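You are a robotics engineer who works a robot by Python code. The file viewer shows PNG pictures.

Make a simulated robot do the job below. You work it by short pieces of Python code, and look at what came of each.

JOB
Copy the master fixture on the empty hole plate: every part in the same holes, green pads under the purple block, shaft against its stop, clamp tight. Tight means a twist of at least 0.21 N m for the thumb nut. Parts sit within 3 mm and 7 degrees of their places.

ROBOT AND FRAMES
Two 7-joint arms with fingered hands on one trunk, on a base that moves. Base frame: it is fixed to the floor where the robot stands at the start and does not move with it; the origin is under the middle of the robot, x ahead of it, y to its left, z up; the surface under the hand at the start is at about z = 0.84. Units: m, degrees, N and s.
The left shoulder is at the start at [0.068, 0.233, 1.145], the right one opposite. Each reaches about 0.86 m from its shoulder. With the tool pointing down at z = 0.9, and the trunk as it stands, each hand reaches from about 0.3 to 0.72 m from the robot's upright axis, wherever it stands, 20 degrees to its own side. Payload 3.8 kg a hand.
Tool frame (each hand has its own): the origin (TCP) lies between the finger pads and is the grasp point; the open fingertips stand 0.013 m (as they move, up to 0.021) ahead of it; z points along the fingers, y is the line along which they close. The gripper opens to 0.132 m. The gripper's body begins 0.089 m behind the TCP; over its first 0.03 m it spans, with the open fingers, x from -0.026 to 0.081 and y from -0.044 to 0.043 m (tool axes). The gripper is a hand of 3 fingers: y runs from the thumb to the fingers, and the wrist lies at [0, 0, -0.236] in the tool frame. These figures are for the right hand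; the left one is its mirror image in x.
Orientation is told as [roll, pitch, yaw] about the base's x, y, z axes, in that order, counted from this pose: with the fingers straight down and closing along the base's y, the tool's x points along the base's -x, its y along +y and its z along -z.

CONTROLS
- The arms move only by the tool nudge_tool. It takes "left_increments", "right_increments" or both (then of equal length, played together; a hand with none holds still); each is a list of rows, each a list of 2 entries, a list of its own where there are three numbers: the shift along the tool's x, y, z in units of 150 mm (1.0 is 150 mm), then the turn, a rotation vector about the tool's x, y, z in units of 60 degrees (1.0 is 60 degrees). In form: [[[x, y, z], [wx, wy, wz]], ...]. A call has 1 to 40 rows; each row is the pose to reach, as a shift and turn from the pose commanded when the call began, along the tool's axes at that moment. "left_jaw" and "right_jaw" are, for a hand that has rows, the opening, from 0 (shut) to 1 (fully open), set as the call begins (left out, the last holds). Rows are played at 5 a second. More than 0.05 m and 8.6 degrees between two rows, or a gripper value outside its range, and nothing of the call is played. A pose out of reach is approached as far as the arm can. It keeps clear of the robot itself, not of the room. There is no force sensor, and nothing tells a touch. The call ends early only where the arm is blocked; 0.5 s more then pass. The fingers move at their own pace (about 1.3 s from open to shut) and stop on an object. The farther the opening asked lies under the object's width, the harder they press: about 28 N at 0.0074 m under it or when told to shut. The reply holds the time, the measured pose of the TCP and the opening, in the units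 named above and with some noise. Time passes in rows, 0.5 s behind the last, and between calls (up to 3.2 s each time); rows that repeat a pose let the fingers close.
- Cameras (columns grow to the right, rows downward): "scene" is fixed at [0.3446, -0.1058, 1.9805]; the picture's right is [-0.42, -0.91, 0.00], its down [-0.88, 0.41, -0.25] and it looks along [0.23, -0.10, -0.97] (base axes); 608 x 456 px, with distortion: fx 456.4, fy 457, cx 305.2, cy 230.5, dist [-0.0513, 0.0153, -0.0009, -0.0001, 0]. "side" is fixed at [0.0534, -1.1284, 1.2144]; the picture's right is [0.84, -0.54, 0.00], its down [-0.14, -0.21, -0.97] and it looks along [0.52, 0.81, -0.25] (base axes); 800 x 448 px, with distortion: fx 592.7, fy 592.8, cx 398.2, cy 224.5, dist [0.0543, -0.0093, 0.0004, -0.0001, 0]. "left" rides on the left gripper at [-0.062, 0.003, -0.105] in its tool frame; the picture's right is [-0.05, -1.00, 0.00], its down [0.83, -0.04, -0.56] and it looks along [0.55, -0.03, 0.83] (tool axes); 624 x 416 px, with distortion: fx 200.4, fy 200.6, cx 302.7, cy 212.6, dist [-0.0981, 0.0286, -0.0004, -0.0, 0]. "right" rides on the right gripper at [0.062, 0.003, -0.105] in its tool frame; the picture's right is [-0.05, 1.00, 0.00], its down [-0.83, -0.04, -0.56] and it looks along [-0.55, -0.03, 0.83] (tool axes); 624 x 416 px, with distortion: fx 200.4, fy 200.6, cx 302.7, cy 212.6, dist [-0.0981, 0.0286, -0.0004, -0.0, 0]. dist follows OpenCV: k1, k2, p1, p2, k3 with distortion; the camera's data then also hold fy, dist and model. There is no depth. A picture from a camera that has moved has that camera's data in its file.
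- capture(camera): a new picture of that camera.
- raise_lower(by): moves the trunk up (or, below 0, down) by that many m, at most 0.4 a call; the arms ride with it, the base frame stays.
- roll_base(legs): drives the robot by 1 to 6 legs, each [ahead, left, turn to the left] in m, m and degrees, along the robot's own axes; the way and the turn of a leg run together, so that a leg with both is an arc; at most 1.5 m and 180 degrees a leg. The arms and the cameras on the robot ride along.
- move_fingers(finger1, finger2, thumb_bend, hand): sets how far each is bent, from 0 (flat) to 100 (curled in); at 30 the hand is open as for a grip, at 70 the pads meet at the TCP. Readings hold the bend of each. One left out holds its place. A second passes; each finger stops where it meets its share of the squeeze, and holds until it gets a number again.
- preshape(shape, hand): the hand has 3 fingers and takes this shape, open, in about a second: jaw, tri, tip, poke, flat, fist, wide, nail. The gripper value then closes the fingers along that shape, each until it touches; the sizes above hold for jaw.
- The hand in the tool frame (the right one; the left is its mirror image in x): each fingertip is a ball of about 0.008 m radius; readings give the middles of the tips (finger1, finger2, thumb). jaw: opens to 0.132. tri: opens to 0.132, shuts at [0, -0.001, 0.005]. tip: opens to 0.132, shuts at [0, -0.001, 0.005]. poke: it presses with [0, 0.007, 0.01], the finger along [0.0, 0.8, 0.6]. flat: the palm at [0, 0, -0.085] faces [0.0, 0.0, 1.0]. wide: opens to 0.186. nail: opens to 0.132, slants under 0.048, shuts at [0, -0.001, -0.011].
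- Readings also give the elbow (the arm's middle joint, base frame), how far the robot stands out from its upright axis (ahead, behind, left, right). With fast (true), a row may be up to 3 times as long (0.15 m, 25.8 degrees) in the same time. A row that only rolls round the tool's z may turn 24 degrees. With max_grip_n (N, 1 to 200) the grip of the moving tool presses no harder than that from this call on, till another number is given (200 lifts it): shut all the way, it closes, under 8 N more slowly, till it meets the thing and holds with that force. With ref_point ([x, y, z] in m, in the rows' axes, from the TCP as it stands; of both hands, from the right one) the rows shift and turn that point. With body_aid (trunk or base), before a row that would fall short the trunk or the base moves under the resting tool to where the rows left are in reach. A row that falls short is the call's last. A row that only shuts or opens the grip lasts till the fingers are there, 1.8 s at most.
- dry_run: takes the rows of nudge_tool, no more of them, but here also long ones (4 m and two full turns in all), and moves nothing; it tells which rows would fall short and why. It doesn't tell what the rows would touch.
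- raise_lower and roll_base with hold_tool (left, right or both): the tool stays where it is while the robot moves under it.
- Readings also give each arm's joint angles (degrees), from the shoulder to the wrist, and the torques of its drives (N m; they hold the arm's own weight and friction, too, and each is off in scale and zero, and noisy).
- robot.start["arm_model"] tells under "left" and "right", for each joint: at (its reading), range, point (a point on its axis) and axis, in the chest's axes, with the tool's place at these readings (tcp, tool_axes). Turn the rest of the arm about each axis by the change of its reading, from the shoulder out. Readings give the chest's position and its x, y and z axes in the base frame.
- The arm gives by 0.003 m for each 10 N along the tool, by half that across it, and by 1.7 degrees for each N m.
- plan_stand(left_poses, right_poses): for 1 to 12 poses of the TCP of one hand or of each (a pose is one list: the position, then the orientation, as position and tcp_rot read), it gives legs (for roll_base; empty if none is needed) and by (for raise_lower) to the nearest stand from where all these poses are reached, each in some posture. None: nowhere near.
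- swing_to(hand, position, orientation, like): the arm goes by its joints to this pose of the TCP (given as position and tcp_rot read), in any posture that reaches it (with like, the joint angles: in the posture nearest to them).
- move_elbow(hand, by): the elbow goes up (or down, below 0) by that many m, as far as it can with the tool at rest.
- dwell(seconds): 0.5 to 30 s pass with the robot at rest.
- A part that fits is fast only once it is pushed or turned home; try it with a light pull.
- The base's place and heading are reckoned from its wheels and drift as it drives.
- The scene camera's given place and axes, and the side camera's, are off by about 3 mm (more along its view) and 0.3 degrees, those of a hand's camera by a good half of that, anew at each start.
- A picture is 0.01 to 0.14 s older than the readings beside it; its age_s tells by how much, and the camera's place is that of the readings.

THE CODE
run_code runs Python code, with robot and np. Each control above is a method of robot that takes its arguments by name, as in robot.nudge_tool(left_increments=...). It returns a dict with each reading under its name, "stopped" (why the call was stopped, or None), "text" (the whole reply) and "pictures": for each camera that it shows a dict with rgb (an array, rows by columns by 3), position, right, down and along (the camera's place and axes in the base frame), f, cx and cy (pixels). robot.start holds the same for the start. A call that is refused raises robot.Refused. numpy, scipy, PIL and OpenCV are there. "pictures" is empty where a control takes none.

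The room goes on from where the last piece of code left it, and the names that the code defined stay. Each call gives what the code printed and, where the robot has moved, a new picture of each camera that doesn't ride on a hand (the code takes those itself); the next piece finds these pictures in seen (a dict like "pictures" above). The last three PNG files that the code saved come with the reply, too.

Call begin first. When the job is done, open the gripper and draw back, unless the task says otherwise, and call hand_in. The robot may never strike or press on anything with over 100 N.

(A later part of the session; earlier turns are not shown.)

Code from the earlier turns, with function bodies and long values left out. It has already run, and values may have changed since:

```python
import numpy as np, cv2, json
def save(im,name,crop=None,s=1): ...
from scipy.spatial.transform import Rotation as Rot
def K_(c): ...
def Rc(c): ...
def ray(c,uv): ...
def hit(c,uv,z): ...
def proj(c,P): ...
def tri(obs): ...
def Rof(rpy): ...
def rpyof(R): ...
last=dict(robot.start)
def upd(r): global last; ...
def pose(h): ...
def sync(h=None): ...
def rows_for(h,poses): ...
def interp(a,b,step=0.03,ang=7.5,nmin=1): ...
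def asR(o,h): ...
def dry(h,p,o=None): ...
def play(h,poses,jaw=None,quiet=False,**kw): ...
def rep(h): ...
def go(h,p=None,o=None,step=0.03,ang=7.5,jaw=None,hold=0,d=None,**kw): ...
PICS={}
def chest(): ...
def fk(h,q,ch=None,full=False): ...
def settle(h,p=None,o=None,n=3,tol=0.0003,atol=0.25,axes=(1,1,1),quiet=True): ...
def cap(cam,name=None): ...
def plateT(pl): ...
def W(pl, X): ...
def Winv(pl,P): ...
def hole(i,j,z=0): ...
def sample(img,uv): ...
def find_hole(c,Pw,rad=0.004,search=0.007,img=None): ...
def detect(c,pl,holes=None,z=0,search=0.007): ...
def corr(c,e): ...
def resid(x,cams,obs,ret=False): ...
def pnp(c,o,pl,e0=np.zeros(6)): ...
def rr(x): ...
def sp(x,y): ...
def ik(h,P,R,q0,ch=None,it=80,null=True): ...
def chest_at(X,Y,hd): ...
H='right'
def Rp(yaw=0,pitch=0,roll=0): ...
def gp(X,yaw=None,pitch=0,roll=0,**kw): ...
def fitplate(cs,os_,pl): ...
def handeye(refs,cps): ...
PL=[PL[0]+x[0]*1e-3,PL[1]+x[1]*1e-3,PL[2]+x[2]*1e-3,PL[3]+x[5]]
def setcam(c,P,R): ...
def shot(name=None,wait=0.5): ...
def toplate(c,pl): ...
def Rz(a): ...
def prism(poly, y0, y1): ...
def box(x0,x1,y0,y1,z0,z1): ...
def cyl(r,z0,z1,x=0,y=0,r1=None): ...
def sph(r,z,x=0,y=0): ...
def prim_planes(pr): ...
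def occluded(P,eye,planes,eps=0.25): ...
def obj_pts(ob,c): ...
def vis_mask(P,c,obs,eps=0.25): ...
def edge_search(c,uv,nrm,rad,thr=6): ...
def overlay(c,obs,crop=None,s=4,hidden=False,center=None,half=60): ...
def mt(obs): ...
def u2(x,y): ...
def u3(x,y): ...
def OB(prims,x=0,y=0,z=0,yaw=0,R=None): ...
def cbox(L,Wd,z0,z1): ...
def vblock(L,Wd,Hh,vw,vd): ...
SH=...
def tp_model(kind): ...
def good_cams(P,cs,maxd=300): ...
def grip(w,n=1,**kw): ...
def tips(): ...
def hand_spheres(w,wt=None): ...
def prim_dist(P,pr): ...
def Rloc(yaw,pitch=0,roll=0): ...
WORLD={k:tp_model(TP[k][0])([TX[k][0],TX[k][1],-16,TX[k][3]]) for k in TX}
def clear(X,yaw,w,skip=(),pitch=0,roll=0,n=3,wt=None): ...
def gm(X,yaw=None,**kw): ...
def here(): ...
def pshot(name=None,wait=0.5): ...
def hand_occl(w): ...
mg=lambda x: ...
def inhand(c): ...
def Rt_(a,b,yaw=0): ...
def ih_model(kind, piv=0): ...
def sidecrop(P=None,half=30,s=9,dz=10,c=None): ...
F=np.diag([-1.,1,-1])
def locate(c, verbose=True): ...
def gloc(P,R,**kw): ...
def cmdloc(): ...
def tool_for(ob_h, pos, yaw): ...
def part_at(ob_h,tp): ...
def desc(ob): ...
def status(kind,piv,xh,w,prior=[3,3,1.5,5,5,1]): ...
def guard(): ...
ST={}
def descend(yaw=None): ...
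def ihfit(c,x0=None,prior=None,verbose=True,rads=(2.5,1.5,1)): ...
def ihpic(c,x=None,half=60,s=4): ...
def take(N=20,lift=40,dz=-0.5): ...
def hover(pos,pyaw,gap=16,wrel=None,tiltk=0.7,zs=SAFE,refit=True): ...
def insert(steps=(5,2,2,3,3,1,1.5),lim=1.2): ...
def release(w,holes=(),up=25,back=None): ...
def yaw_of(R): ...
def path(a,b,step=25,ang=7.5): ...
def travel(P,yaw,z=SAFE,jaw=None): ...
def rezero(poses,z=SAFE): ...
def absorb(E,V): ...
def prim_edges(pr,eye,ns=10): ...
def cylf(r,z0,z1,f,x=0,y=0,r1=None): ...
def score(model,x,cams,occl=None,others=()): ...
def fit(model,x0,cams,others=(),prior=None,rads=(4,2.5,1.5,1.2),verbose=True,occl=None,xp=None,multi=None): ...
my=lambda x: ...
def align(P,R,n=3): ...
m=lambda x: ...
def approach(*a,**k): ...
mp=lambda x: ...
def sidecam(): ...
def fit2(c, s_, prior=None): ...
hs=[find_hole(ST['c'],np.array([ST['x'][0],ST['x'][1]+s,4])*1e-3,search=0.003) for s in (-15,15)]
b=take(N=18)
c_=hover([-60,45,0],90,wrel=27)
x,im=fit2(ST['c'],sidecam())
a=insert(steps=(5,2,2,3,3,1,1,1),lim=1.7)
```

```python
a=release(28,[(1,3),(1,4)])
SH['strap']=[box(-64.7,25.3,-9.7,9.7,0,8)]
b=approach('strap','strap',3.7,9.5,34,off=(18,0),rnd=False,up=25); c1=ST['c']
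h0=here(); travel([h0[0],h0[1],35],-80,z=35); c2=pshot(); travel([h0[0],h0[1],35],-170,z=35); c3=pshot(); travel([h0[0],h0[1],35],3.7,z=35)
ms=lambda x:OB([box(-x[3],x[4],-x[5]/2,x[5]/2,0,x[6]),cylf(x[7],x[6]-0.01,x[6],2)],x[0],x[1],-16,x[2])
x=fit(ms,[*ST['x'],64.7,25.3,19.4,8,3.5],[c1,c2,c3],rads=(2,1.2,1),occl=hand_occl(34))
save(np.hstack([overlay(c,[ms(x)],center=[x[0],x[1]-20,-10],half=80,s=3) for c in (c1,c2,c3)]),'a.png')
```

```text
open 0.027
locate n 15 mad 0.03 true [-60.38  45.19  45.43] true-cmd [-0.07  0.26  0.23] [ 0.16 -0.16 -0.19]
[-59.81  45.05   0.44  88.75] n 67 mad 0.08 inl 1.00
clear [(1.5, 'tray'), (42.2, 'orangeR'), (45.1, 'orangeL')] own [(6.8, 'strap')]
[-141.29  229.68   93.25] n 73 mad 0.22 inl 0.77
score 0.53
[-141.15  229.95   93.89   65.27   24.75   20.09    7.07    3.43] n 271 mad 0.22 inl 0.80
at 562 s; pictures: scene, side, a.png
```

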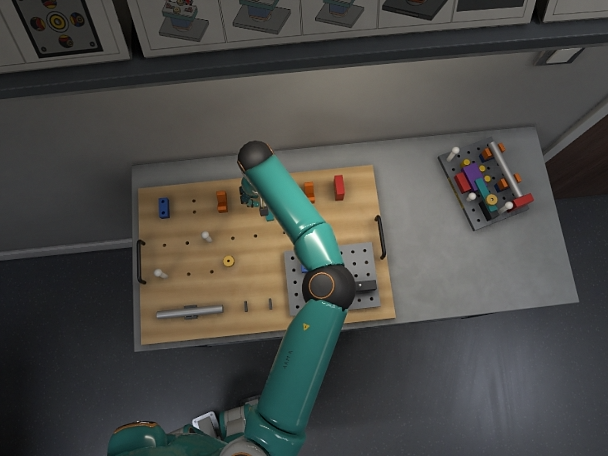

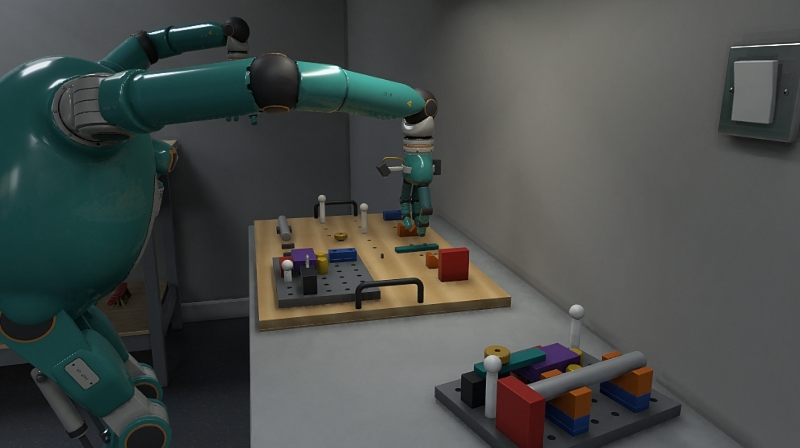

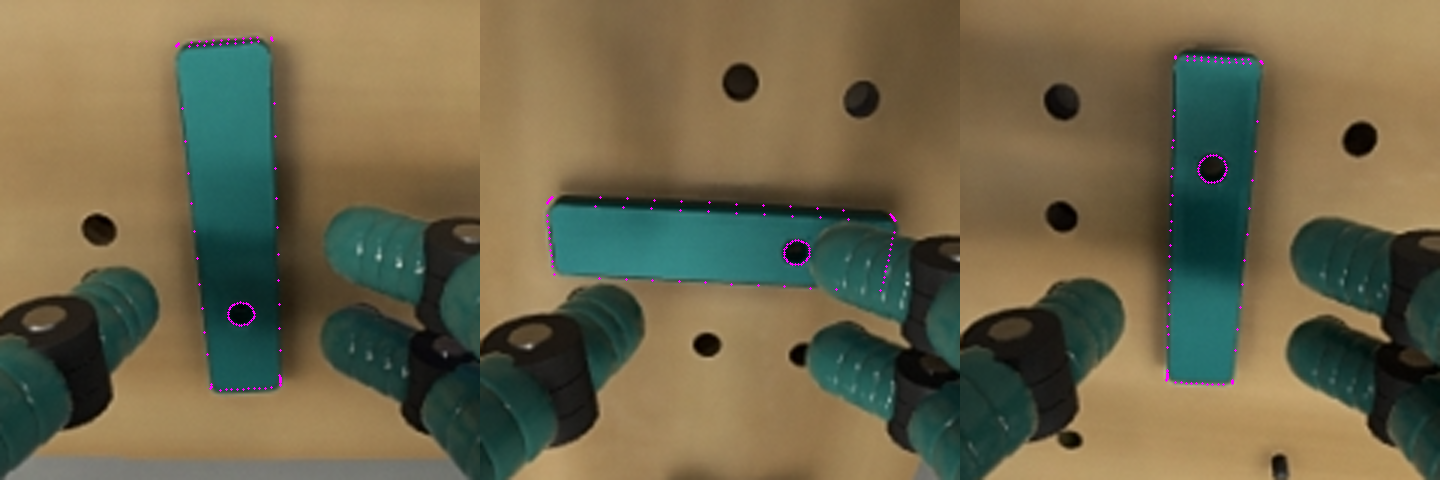

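```python
SH['strap']=[box(-65.1,24.8,-9.9,9.9,0,7.7),cylf(3.45,7.69,7.7,2)]
ST['ztray']=-16.5; ST['m']=lambda x:OB(SH['strap'],x[0],x[1],-16.5,x[2]); ST['x']=x[:3]; ST['hg']=8
yw=x[2]-90; P=np.r_[x[:2]-(Rz(x[2])@[18,0,0])[:2],-2.6]; R=Rloc(yw,0,2)
gloc(P+[0,0,12],R,step=0.01,jaw=30/132,hold=2,quiet=True); gloc(P+[0,0,2],R,step=0.003,hold=2,quiet=True); c=pshot(); xa=fit(ST['m'],ST['x'],[c],rads=(2,1.2,1),occl=hand_occl(30))
t0=np.array(last[H+'_joint torques'])
gloc(P,R,step=0.001,hold=2,quiet=True); c=pshot(); xb=fit(ST['m'],ST['x'],[c],rads=(2,1.2,1),occl=hand_occl(30)); print(np.array(last[H+'_joint torques'])-t0)
ob=ST['m'](xa); Pc,Rc_=cmdloc(); Rg=Rc_@F; Rr=Rg.T@ob[2]; e=Rot.from_matrix(Rr@Rz(-0)).as_euler('xyz',degrees=True); t=Rg.T@(ob[1]-Pc)
ST['xh']=np.r_[t+Rr@[0,0,8]-[0,0,8],e]; print(ST['xh'])
grip(0,2,max_grip_n=9); upd(robot.dwell(seconds=0.5)); print(last[H+'_opening'],last[H+'_bend'],tips())
c2=pshot(); x2=ihfit(c2,prior=[3,3,1,5,5,3])
go(H,d=[0,0,0.005],step=0.001,hold=2,quiet=True); c3=pshot(); x3=ihfit(c3,x2,prior=[3,3,2,5,5,3]); print(last[H+'_opening'])
save(np.hstack([ihpic(c2,x2,half=90,s=3),ihpic(c3,x3,half=90,s=3),sidecrop(half=30,s=9)]),'a.png')
```

```text
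[-142.01  230.31   94.07] n 92 mad 0.22 inl 0.80
[-141.48  230.15   93.92] n 94 mad 0.29 inl 0.70
[-1.36 -1.19 -0.84  0.53  0.11  0.18  0.06]
[ 18.4096   0.6234 -13.9254  -2.       0.0063   0.1816]
0.0148 [67.0, 68.0, 64.0] [[ 12.4  13.2   5.3]
 [-12.5  11.7   5.4]
 [  0.5 -19.7   4.3]]
[ 17.81  -3.73 -15.59  -2.55  -4.68  -1.34] n 79 mad 0.16 inl 0.82
[ 17.64  -3.59 -19.35  -2.42  -4.02  -0.77] n 81 mad 0.19 inl 0.85
0.0109
at 571 s; pictures: scene, side, a.png
```

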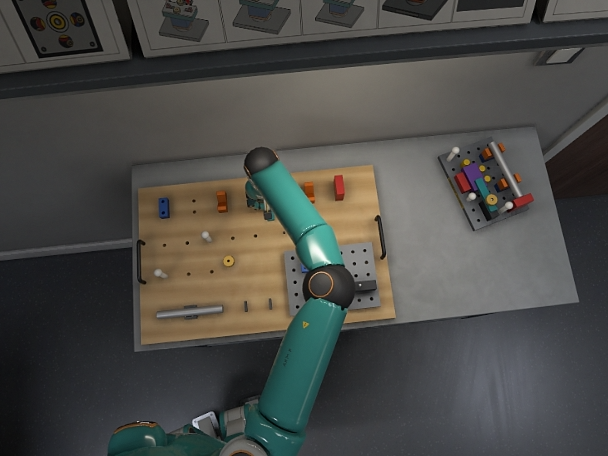

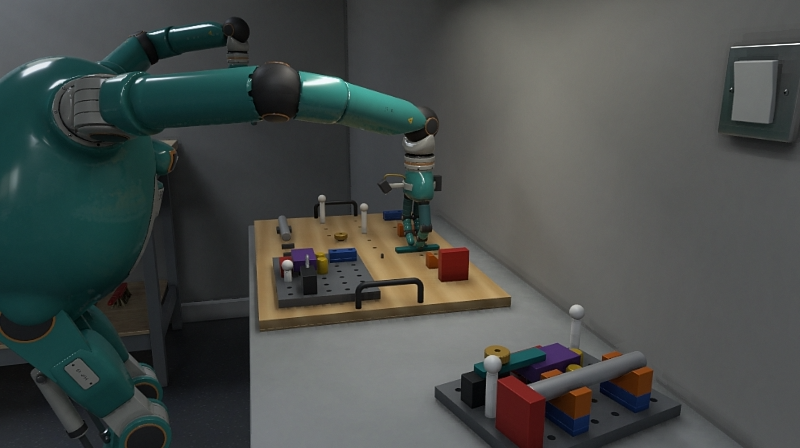

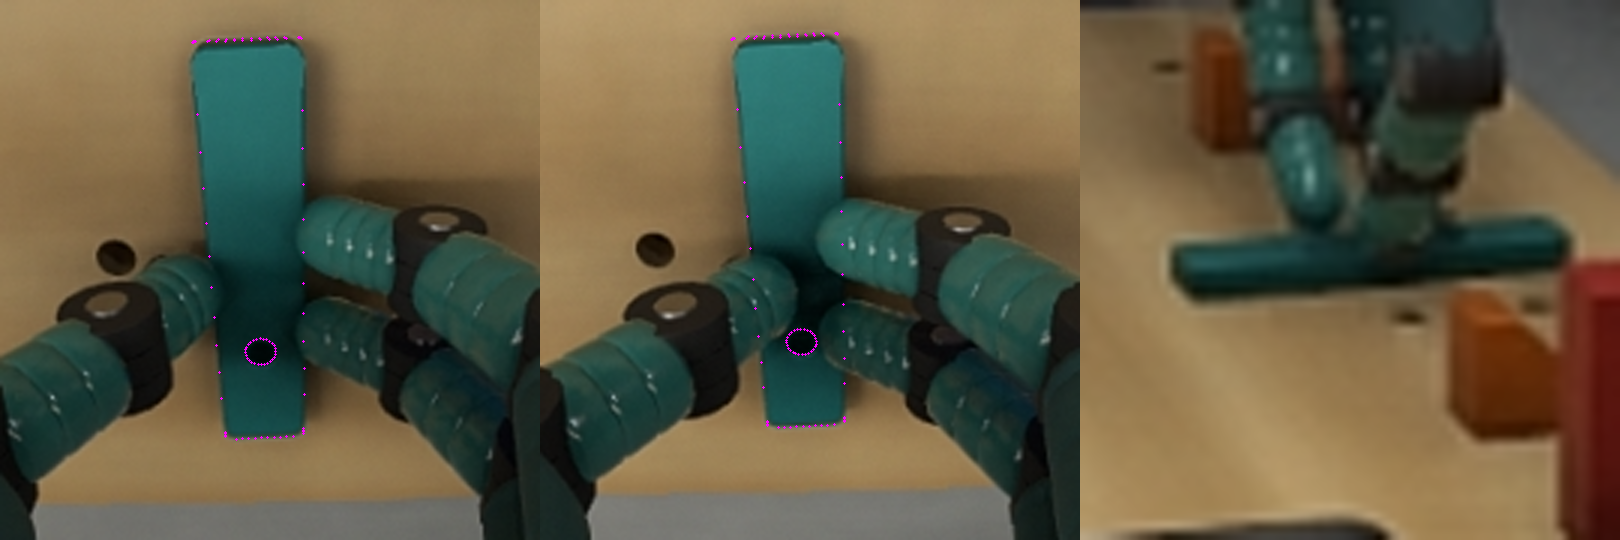

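```python
grip(0.034,4); go(H,d=[0,0,0.03],step=0.008,quiet=True)
travel([260,-60,30],-104)
ims=[]
for shp,w in (('jaw',0.02),('nail',0.03),('nail',0.018)):
    if last[H+'_shape']!=shp: upd(robot.preshape(shape=shp,hand=H))
    grip(w,5); upd(robot.dwell(seconds=1)); print(shp,last[H+'_opening'],tips().round(1).tolist())
    s_=sidecam(); u=proj(s_,here()*1e-3); ui=u.astype(int)
    a=cv2.resize(s_['rgb'][ui[1]-40:ui[1]+20,ui[0]-45:ui[0]+45],None,fx=10,fy=10,interpolation=cv2.INTER_CUBIC).copy()
    P,R=cmdloc()
    for yy in range(-50,51,10):
        for zz in range(-30,21,10):
            q=(proj(s_,(P+R@[0,yy,zz])*1e-3)-ui+[45,40]+0.5)*10; cv2.circle(a,(int(q[0]),int(q[1])),2,(255,0,255) if yy or zz else (255,255,0),-1)
    ims.append(a)
save(np.vstack([ims[0],ims[2]]),'a.png'); save(cap(H),'b.png',(220,150,400,270),6)
```

```text
jaw 0.0214 [[11.5, 18.7, 5.4], [-12.4, 18.2, 4.8], [0.2, -19.1, 3.9]]
nail 0.0317 [[11.3, 24.5, -11.3], [-11.7, 23.5, -10.5], [-0.4, -24.5, -12.4]]
nail 0.0184 [[12.5, 16.8, -11.5], [-12.0, 17.2, -10.4], [-0.4, -18.1, -11.9]]
at 591 s; pictures: scene, side, a.png, b.png
```

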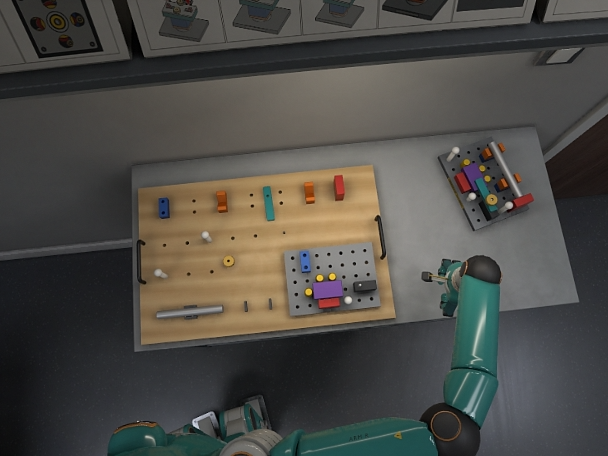

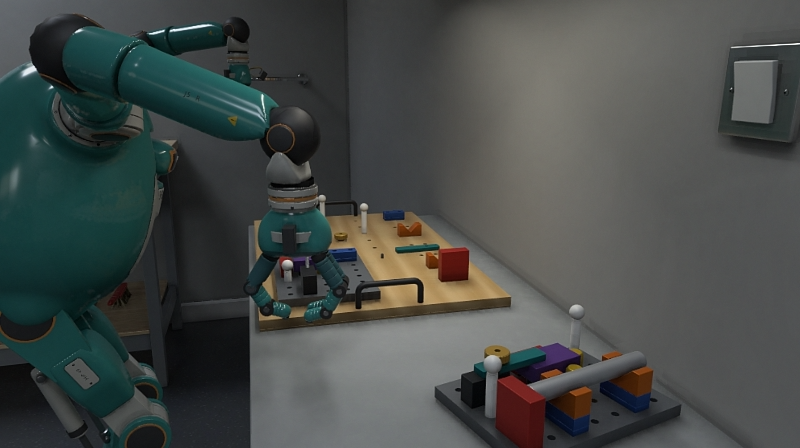

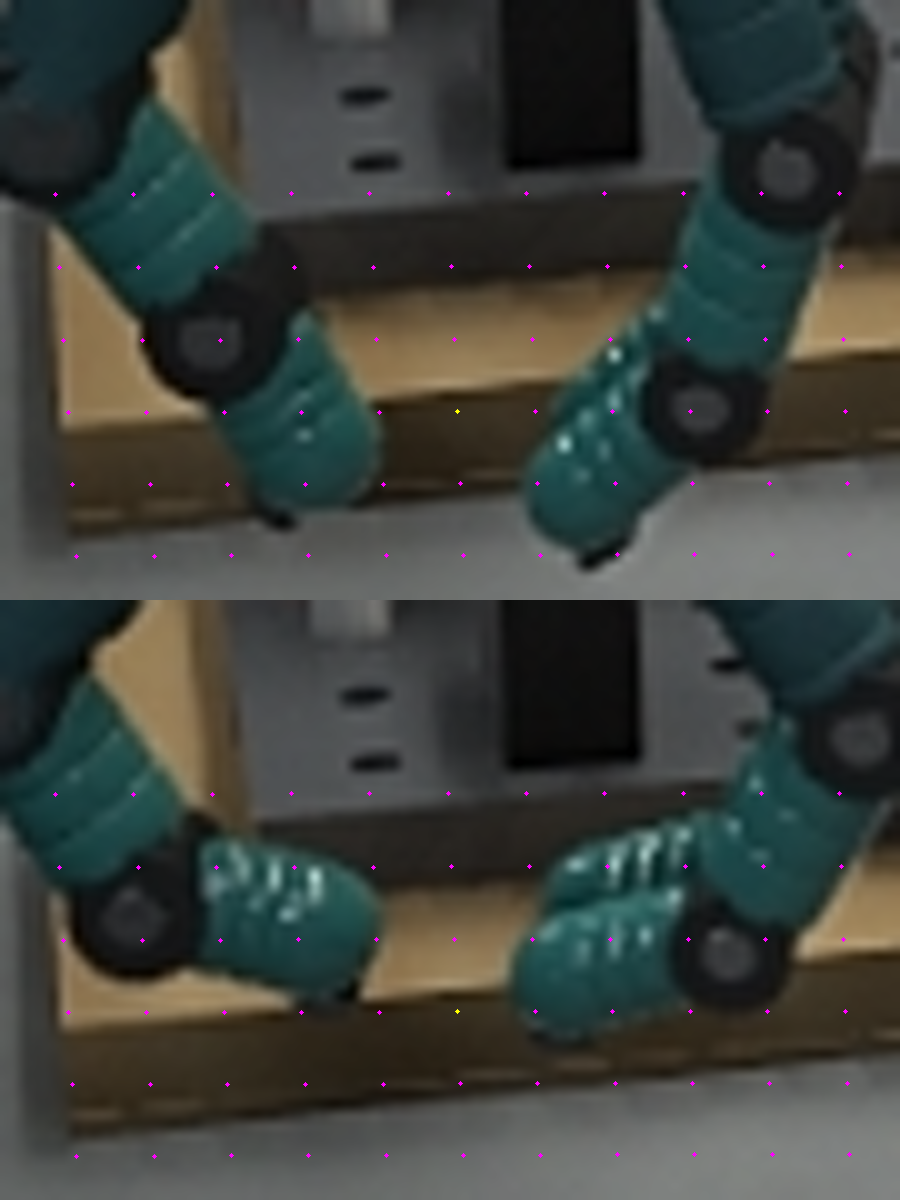

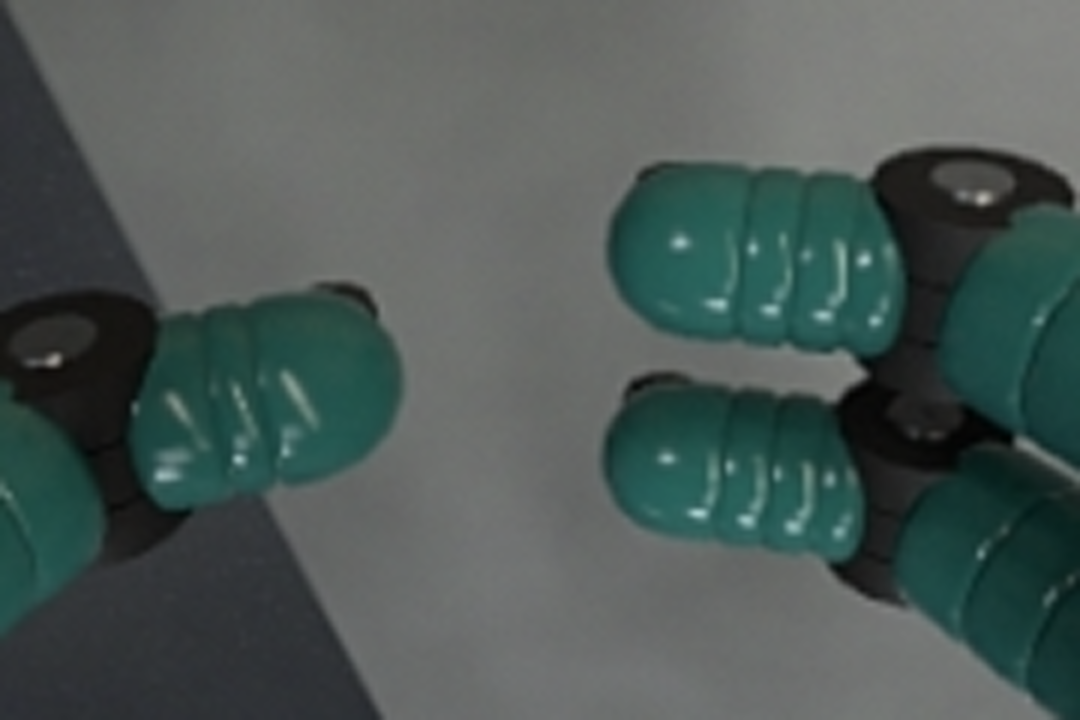

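```python
def hand_spheres_nail(w,wt=None):
    out=[]
    for sx,sg in ((12,1),(-12,1),(0,-1)):
        tip=np.array([w/2+8+(0.7 if sg<0 else -0.3),-11.3]); k1=tip+[22,-5]; k2=k1+[17,-28]; base=np.array([35,-92.])
        for a,b,r0,r1,n in ((tip,k1,8.3,9,6),(k1,k2,9,10,8),(k2,base,11,11,8)):
            for s in np.linspace(0,1,n): q=a+(b-a)*s; out.append([sx,sg*q[0],q[1],r0+(r1-r0)*s])
    out.append([66,3,-108,22]); return np.array(out)
hand_spheres_jaw=hand_spheres
def hand_spheres(w,wt=None): return (hand_spheres_nail if last[H+'_shape']=='nail' else hand_spheres_jaw)(w,wt)
print(clear([45,-30,30.5],-90,18),clear([45,-30,30.5],-90,28))
travel([-137,214,12],3,jaw=30/132); c=pshot()
x=fit(ST['m'],[-137.5,230,93],[c],rads=(4,2,1.2),occl=hand_occl(30)); ST['x']=x
yw=x[2]-90; P=np.r_[x[:2]-(Rz(x[2])@[15,0,0])[:2],-12]; R=Rloc(yw,0,1.0); print(clear(P-[0,0,6],yw,30,skip=['strap']))
gloc(P,R,step=0.005,hold=2,quiet=True)
mz=lambda y:OB(SH['strap'],y[0],y[1],y[2],y[3]); y=np.r_[x[:2],-16.5,x[2]]
for z in (-12,-14,-15.5,-16.5,-17.3,-18.1,-18.9):
    gloc([P[0],P[1],z],R,step=0.001,hold=2,quiet=True); c=pshot(wait=0); print(z,end=' '); y=fit(mz,y,[c],rads=(1.5,1),occl=hand_occl(30),verbose=False)
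    print(y.round(2),'meas z %.1f'%(Winv(PL,pose(H)[0])[2]*1000),last[H+'_joint torques'][:4])
    if z==-14: z0=y[2]
    if z<-14 and y[2]<z0-0.7: break
save(np.hstack([overlay(c,[mz(y)],center=[y[0],y[1]-20,-10],half=90,s=3),sidecrop(half=30,s=9,dz=0)]),'a.png')
```

```text
[(3.4, 'black'), (4.4, 'sh'), (8.4, 'purple')] [(3.7, 'sh'), (6.6, 'black'), (8.6, 'purple')]
[-137.5   231.39   92.69] n 89 mad 0.19 inl 0.76
[(1.0, 'tray'), (25.7, 'orangeR'), (36.6, 'orangeL')]
-12 [-138.07  231.    -16.33   93.2 ] meas z -12.8 [15.63, 6.49, 5.73, -1.84]
-14 [-138.26  231.01  -15.95   93.28] meas z -14.3 [15.67, 6.06, 5.38, -1.92]
-15.5 [-137.77  230.98  -16.52   93.33] meas z -16.3 [15.23, 6.2, 5.51, -1.9]
-16.5 [-137.71  230.86  -15.85   93.42] meas z -17.3 [15.64, 6.16, 5.52, -2.02]
-17.3 [-137.63  230.82  -15.34   93.41] meas z -18.3 [15.76, 6.19, 5.57, -1.88]
-18.1 [-137.72  231.08  -16.05   93.29] meas z -18.7 [15.88, 6.48, 5.71, -2.03]
-18.9 [-137.71  230.95  -16.27   93.42] meas z -19.0 [15.32, 5.85, 5.37, -2.08]
at 606 s; pictures: scene, side, a.png
```

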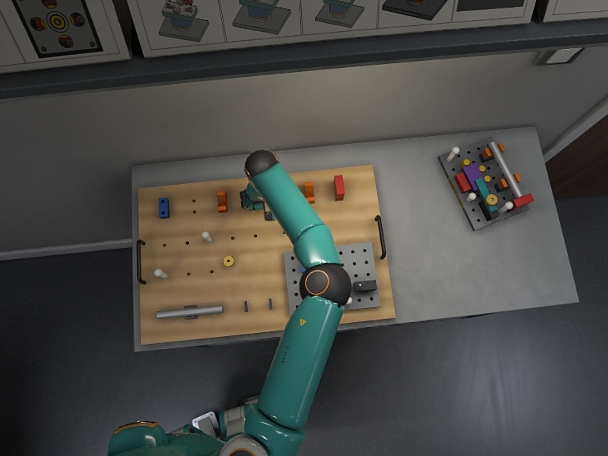

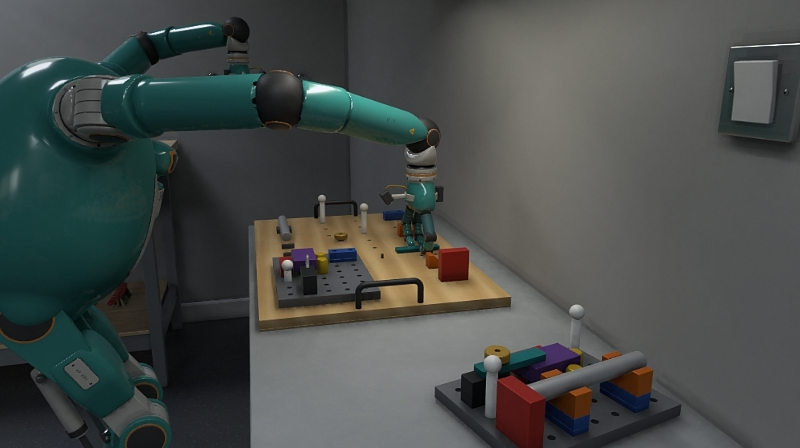

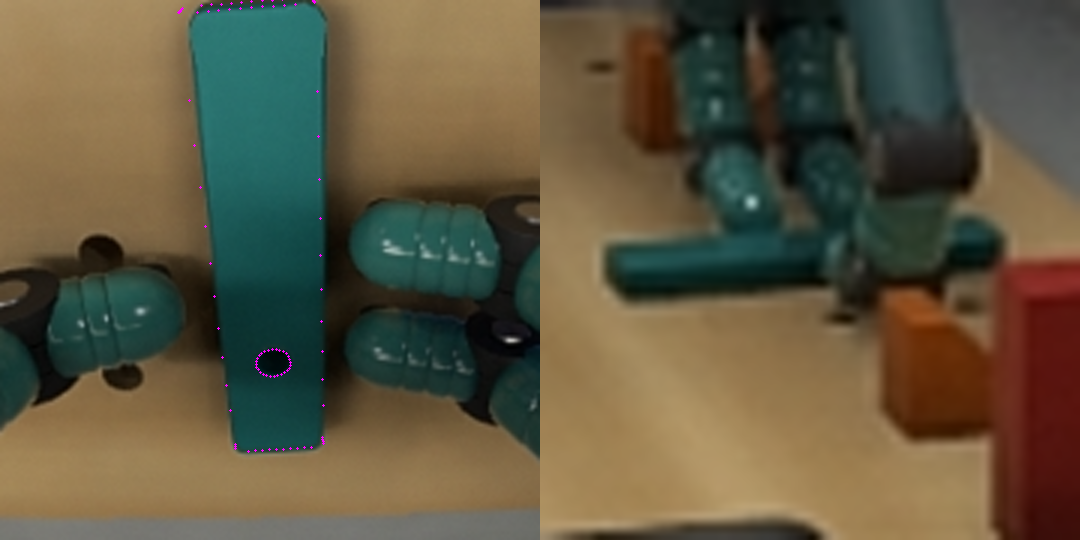

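```python
gloc([P[0],P[1],-19.3],R,step=0.001,hold=2,quiet=True); c=pshot(wait=0); y=fit(mz,y,[c],rads=(1.5,1),occl=hand_occl(30)); print(last[H+'_joint torques'][:4])
ob=ST['m']([y[0],y[1],y[3]]); Pc,Rc_=cmdloc(); Rg=Rc_@F; Rr=Rg.T@ob[2]; e=Rot.from_matrix(Rr).as_euler('xyz',degrees=True); t=Rg.T@(ob[1]-Pc)
ST['xh']=np.r_[t+Rr@[0,0,8]-[0,0,8],e]; print(ST['xh'])
grip(0,2,max_grip_n=5); upd(robot.dwell(seconds=0.8)); print(last[H+'_opening'],last[H+'_bend'],tips())
c2=pshot(); x2=ihfit(c2,prior=[3,3,1,3,3,3])
go(H,d=[0,0,0.008],step=0.008,hold=2,quiet=True); c3=pshot(); x3=ihfit(c3,x2,prior=[3,3,2,5,5,3]); print(last[H+'_opening'],tips())
save(np.hstack([ihpic(c2,x2,half=90,s=3),ihpic(c3,x3,half=90,s=3),sidecrop(half=30,s=9,dz=0)]),'a.png')
```

```text
[-138.03  230.88  -16.35   93.45] n 76 mad 0.22 inl 0.71
[15.11, 5.64, 5.25, -1.56]
[14.512   0.7501  2.7886 -0.9999  0.0133  0.7635]
0.0157 [71.0, 71.0, 53.0] [[ 12.   15.2 -10.6]
 [-11.9  15.1 -11.3]
 [ -0.1 -19.  -11.8]]
[13.72 -1.86  3.02 -0.67 -3.28 -0.16] n 91 mad 0.18 inl 0.84
[15.31 -1.93  1.22 -0.65 -4.38 -0.45] n 102 mad 0.24 inl 0.76
0.0156 [[ 12.   15.2 -10.6]
 [-11.9  15.1 -11.3]
 [ -0.1 -19.  -11.8]]
at 611 s; pictures: scene, side, a.png
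```

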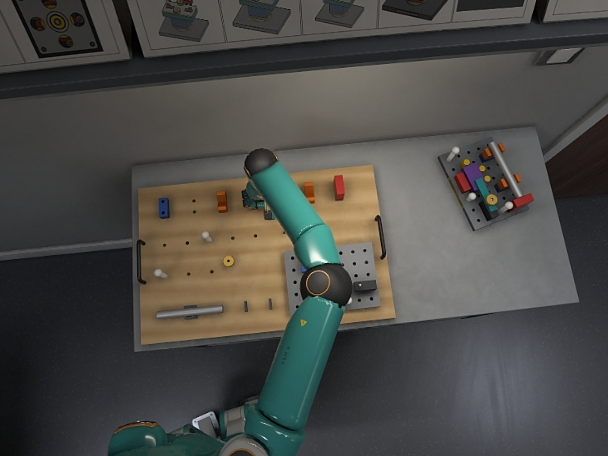

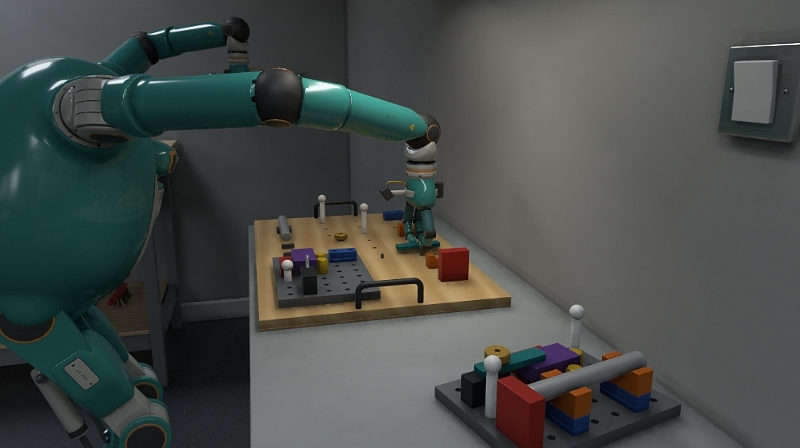

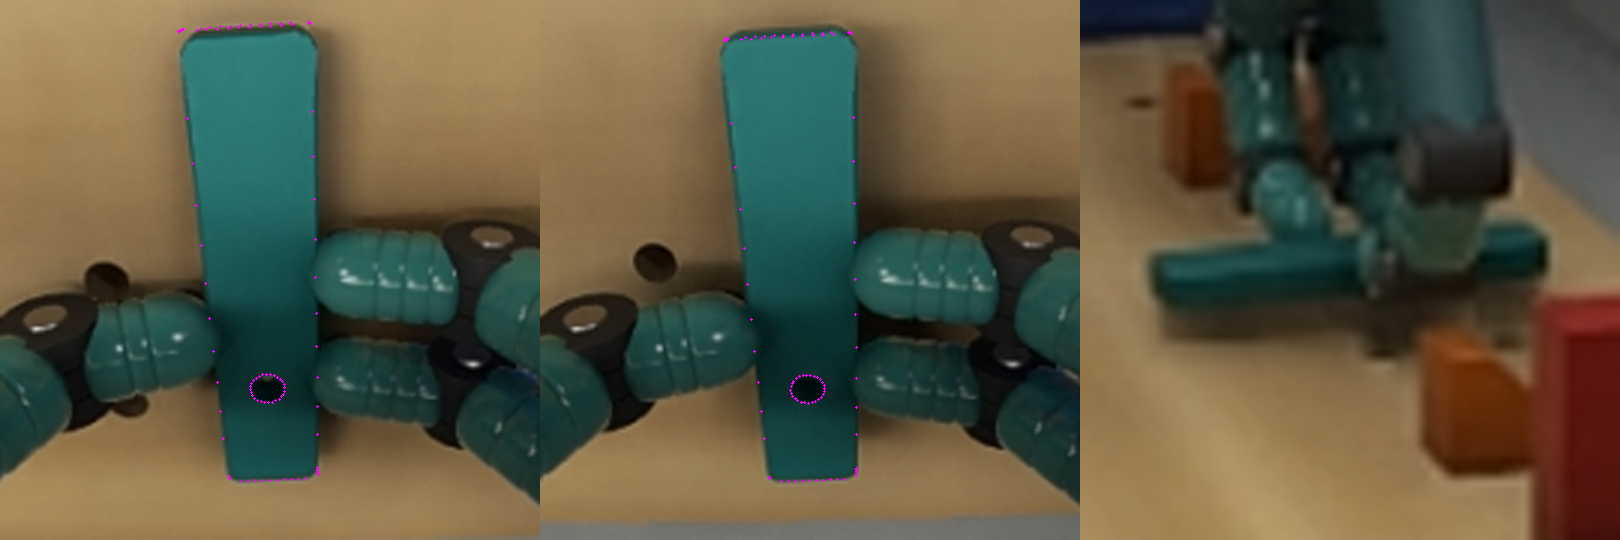

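```python
upd(robot.dwell(seconds=4)); c4=pshot()
def hole_in_hand(c,zt,x0,rad=0.0034):
    f=find_hole(inhand(c),np.array([x0[0],x0[1],zt])*1e-3,rad=rad,search=0.003,img=c['rgb'][...,1].astype(float)); return None if f is None else (np.round(f[2]*1000,2),round(f[1]*1000,2))
for cc in (c2,c3,c4): print(hole_in_hand(cc,10.6,[14.5,-1.9]))
print(last[H+'_opening'])
cb=PICS['chk_black']; s_=sidecam()
mst=lambda x:OB([cylf(2.9,32,x[2]-1.2,5),cylf(2.9,x[2]-1.2,x[2],2,r1=x[3])],x[0],x[1],0)
xs=fit(mst,[60.2,-29.8,53,2],[cb,s_],rads=(2,1.2,1))
save(np.hstack([overlay(cb,[mst(xs)],center=[60,-30,45],half=20,s=12),overlay(s_,[mst(xs),WORLD['black']],center=[60,-30,40],half=20,s=12)]),'a.png')
```

```text
(array([14.44, -1.95, 10.6 ]), np.float64(3.14))
(array([14.2, -2. , 10.6]), np.float64(3.22))
(array([14.37, -2.45, 10.6 ]), np.float64(3.12))
0.0156
[ 60.61 -29.71  52.81   2.  ] n 126 mad 0.20 inl 0.79
at 615 s; pictures: scene, side, a.png
```

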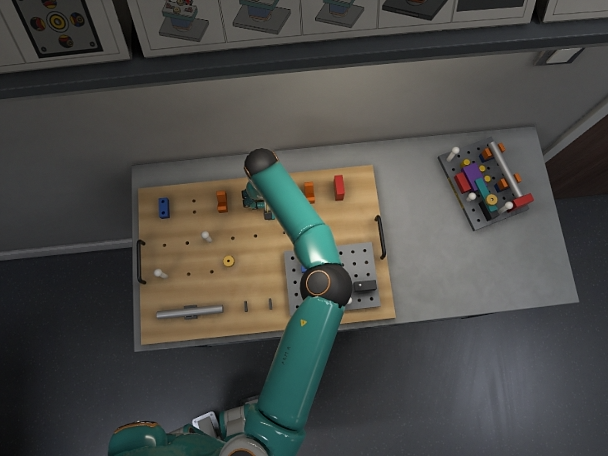

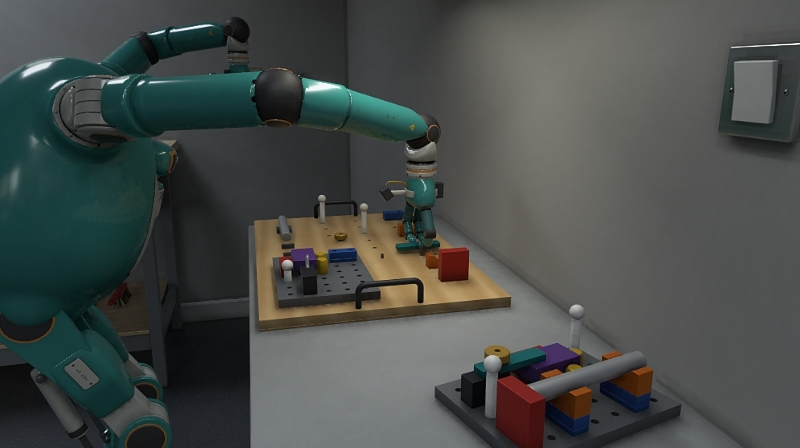

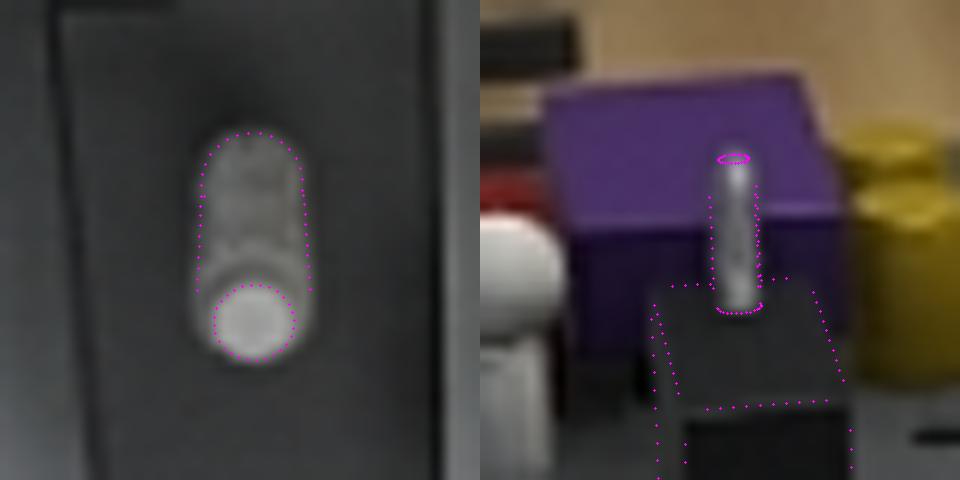

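```python
WORLD.pop('strap',None); ST['pin']=0
ST['xh']=np.array([14.35,-2.2,2.8,-0.7,0,-0.3])
go(H,d=[0,0,0.024],step=0.008,quiet=True)
b=hover([60.3,-29.9,32],0,gap=27,wrel=26,tiltk=1.0,zs=90,refit=False); c=ST['c']
print(hole_in_hand(c,10.6,[14.5,-2.2]),last[H+'_opening'],tips())
x,im=fit2(c,sidecam(),prior=[2,2,1,2,2,2]); 
save(np.hstack([ihpic(c,half=80,s=3),im,b[:,480:]]),'a.png')
```

```text
tool yaw -89.7 clear closed [(2.2, 'black'), (4.5, 'sh'), (8.4, 'purple')] open [(3.9, 'sh'), (5.5, 'black'), (9.2, 'purple')]
aligned: err [0.23 0.24 0.31] [ 0.22 -0.19 -0.21] mean off [-0.15 -0.08 -0.16] sd [0.05 0.29 0.5 ]
part (array([ 60.51, -29.72,  59.35]), array([ 0.2, -0.2, -0.2]))
(array([13.67, -2.04, 10.6 ]), np.float64(3.35)) 0.0152 [[ 12.2  14.1 -11.3]
 [-12.2  14.2 -11.5]
 [ -0.1 -19.  -11.8]]
[14.57 -2.02  1.86  2.7   1.22 -0.29] n 188 mad 0.22 inl 0.79
two-view part (array([ 60.56, -29.05,  58.43]), array([ 3.6,  1. , -0.2])) pin tip [ 60.38 -28.42  48.45]
at 626 s; pictures: scene, side, a.png
```

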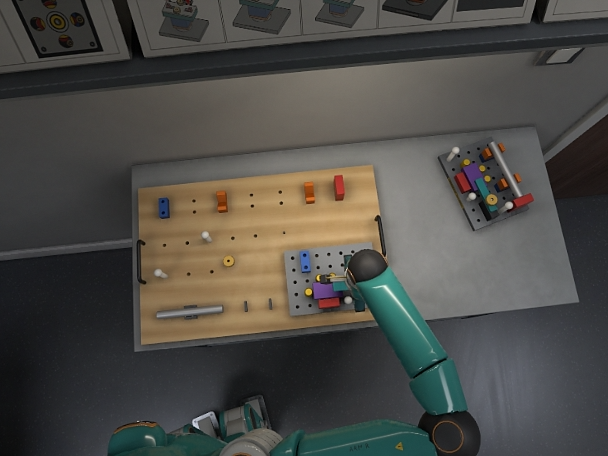

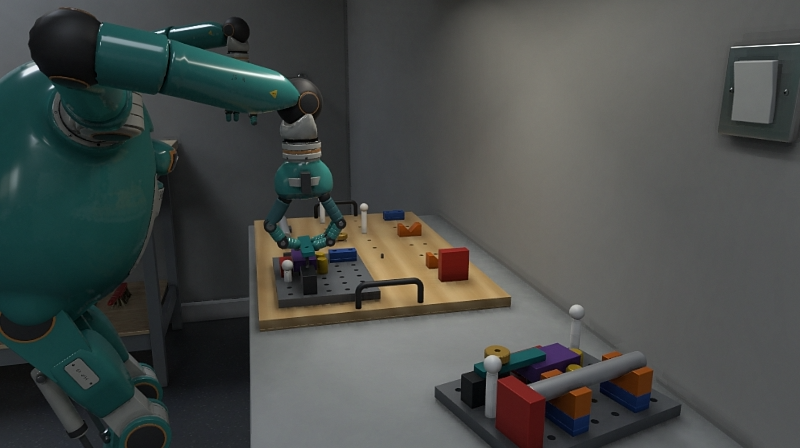

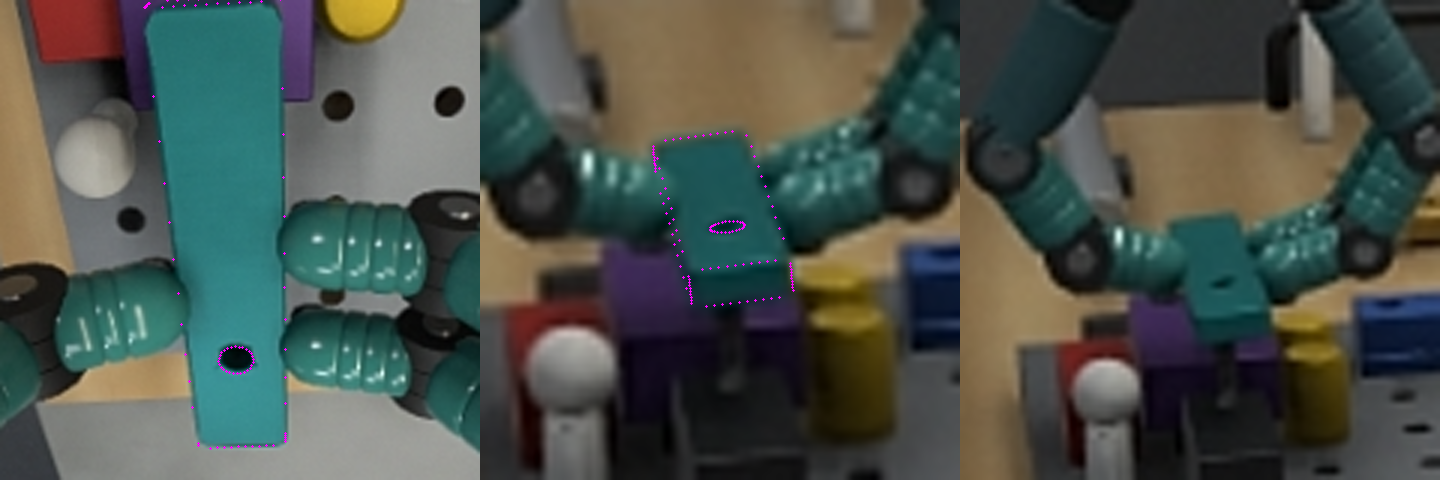

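```python
ST['xh']=x; Pc,Rc_=cmdloc(); Rd=Rot.from_euler('x',-1.5,degrees=True).as_matrix(); piv=np.array([60.5,-29.3,60])
gloc(piv+Rd@(Pc-piv)+[-0.1,-0.35,0],Rd@Rc_,quiet=True)
ST['gap']=26.3; ims=[]
for dz in (4,2,2,2.5):
    go(H,d=[0,0,-dz*1e-3],step=0.001,hold=1,quiet=True); ST['gap']-=dz
    c=locate(pshot(wait=0),False); hh=hole_in_hand(c,9.6,[14.5,-2.2]); xx=ihfit(c,verbose=False,prior=[2,2,0.7,1.5,3,2],rads=(2,1.2))
    print(ST['gap'],(c['tp'][0]-c['tpc'][0]).round(2),hh,(xx-x).round(1),last[H+'_opening'])
    ims.append(np.vstack([overlay(inhand(c),[],center=[0,0,0],half=60,s=3),sidecrop([60,-30,50],half=20,s=9,dz=0)]))
    if hh and abs(hh[0][0]-14.5)>1.2: break
save(np.hstack(ims),'a.png')
```

```text
22.3 [0.36 0.4  0.17] (array([14.46, -2.1 ,  9.6 ]), np.float64(3.38)) [-0.2 -0.   0.2  1.2 -2.7  0. ] 0.0151
20.3 [0.39 0.34 0.55] (array([14.8 , -2.15,  9.6 ]), np.float64(3.43)) [-0.1 -0.1  0.5  0.8 -0.3  0.6] 0.0147
18.3 [0.39 0.34 0.73] (array([14.78, -2.15,  9.6 ]), np.float64(3.44)) [-0.1 -0.1  0.4  0.8 -0.3  0.5] 0.0147
15.8 [0.33 0.37 0.48] None [-0.1 -0.1  0.5  0.6 -0.2  0.6] 0.0147
at 630 s; pictures: scene, side, a.png
```

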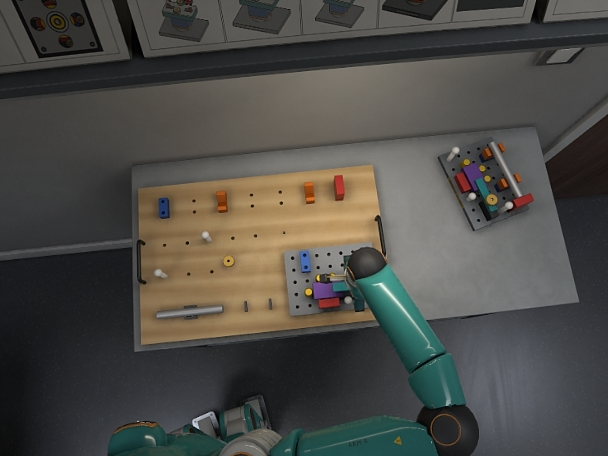

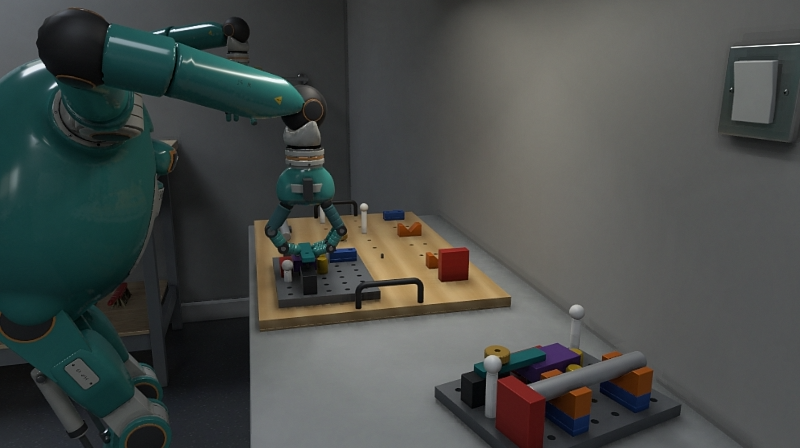

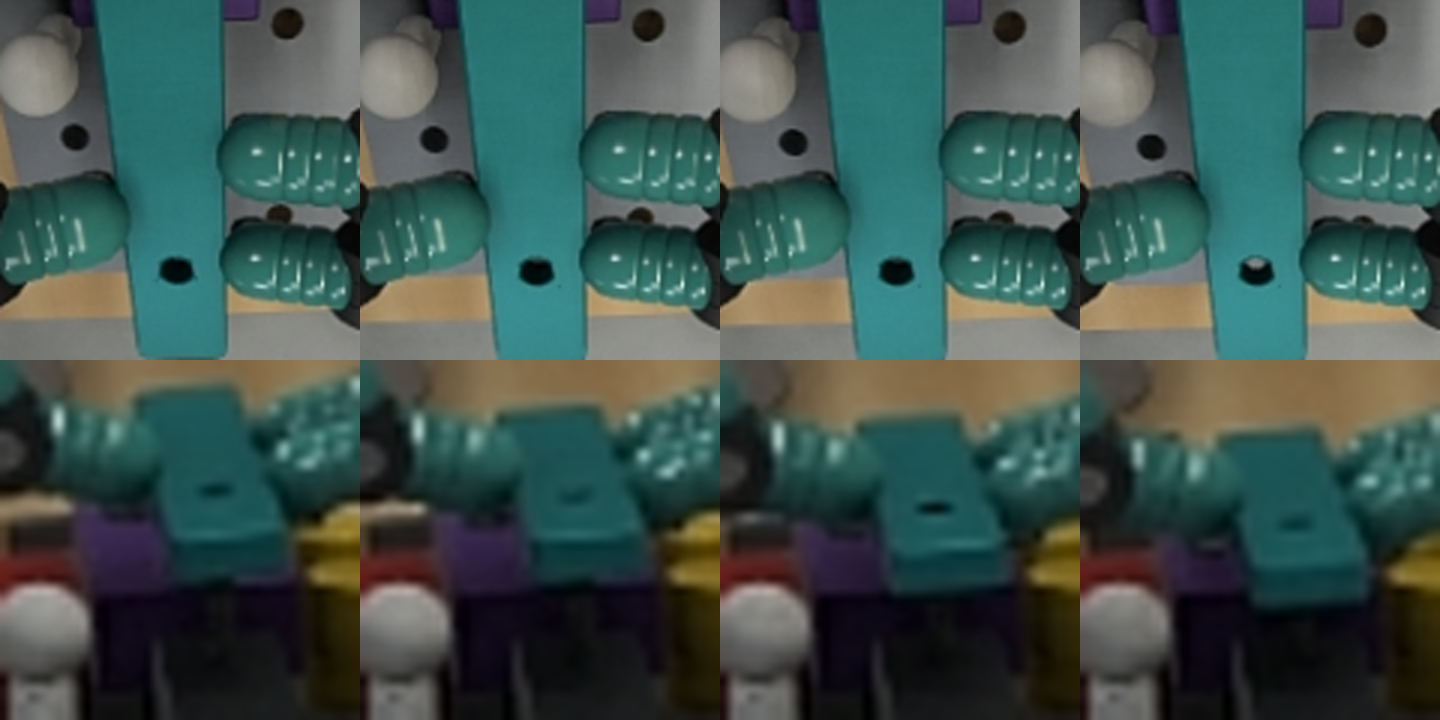

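```python
ims=[]
for dz in (5,5,3,1.8,1):
    go(H,d=[0,0,-dz*1e-3],step=0.001,hold=1,quiet=True); ST['gap']-=dz
    c=locate(pshot(wait=0),False); xx=ihfit(c,verbose=False,prior=[2,2,0.7,1.5,3,2],rads=(2,1.2)); d=c['tp'][0]-c['tpc'][0]
    print(round(ST['gap'],1),d.round(2),(xx-x).round(1),desc(part_at(ih_model('strap',8)(xx),c['tp'])),last[H+'_opening'])
    if d[2]>1.2: break
ST['c']=c
save(np.hstack([overlay(c,[OB(SH['strap'],60,-30,32)],center=[40,-30,40],half=90,s=3),sidecrop([60,-30,40],half=30,s=9,dz=0)]),'a.png')
```

```text
10.8 [ 0.18 -0.35  0.51] [ 0.   0.  -0.8  0.9 -0.1  0.8] (array([ 60.58, -29.83,  42.45]), array([2.9, 1.1, 0.6])) 0.0148
5.8 [0.08 0.35 0.75] [-0.1 -0.1  1.1 -0.1 -0.7  0.9] (array([ 60.49, -29.35,  39.63]), array([1.7, 0.4, 0.7])) 0.0151
2.8 [-0.01 -0.07  0.42] [-0.1  0.1  1.2  0.1 -0.4  1.3] (array([ 60.3 , -29.54,  36.36]), array([2.1, 0.7, 1. ])) 0.0151
1.0 [ 0.01 -0.12  0.29] [-0.1  0.2  1.1  0.3 -0.5  1.4] (array([ 60.36, -29.47,  34.32]), array([2.3, 0.5, 1.1])) 0.0151
0.0 [-0.02 -0.11  0.8 ] [-0.1  0.2  1.   0.3 -0.6  1.4] (array([ 60.34, -29.43,  33.8 ]), array([2.3, 0.4, 1.2])) 0.0152
at 635 s; pictures: scene, side, a.png
```

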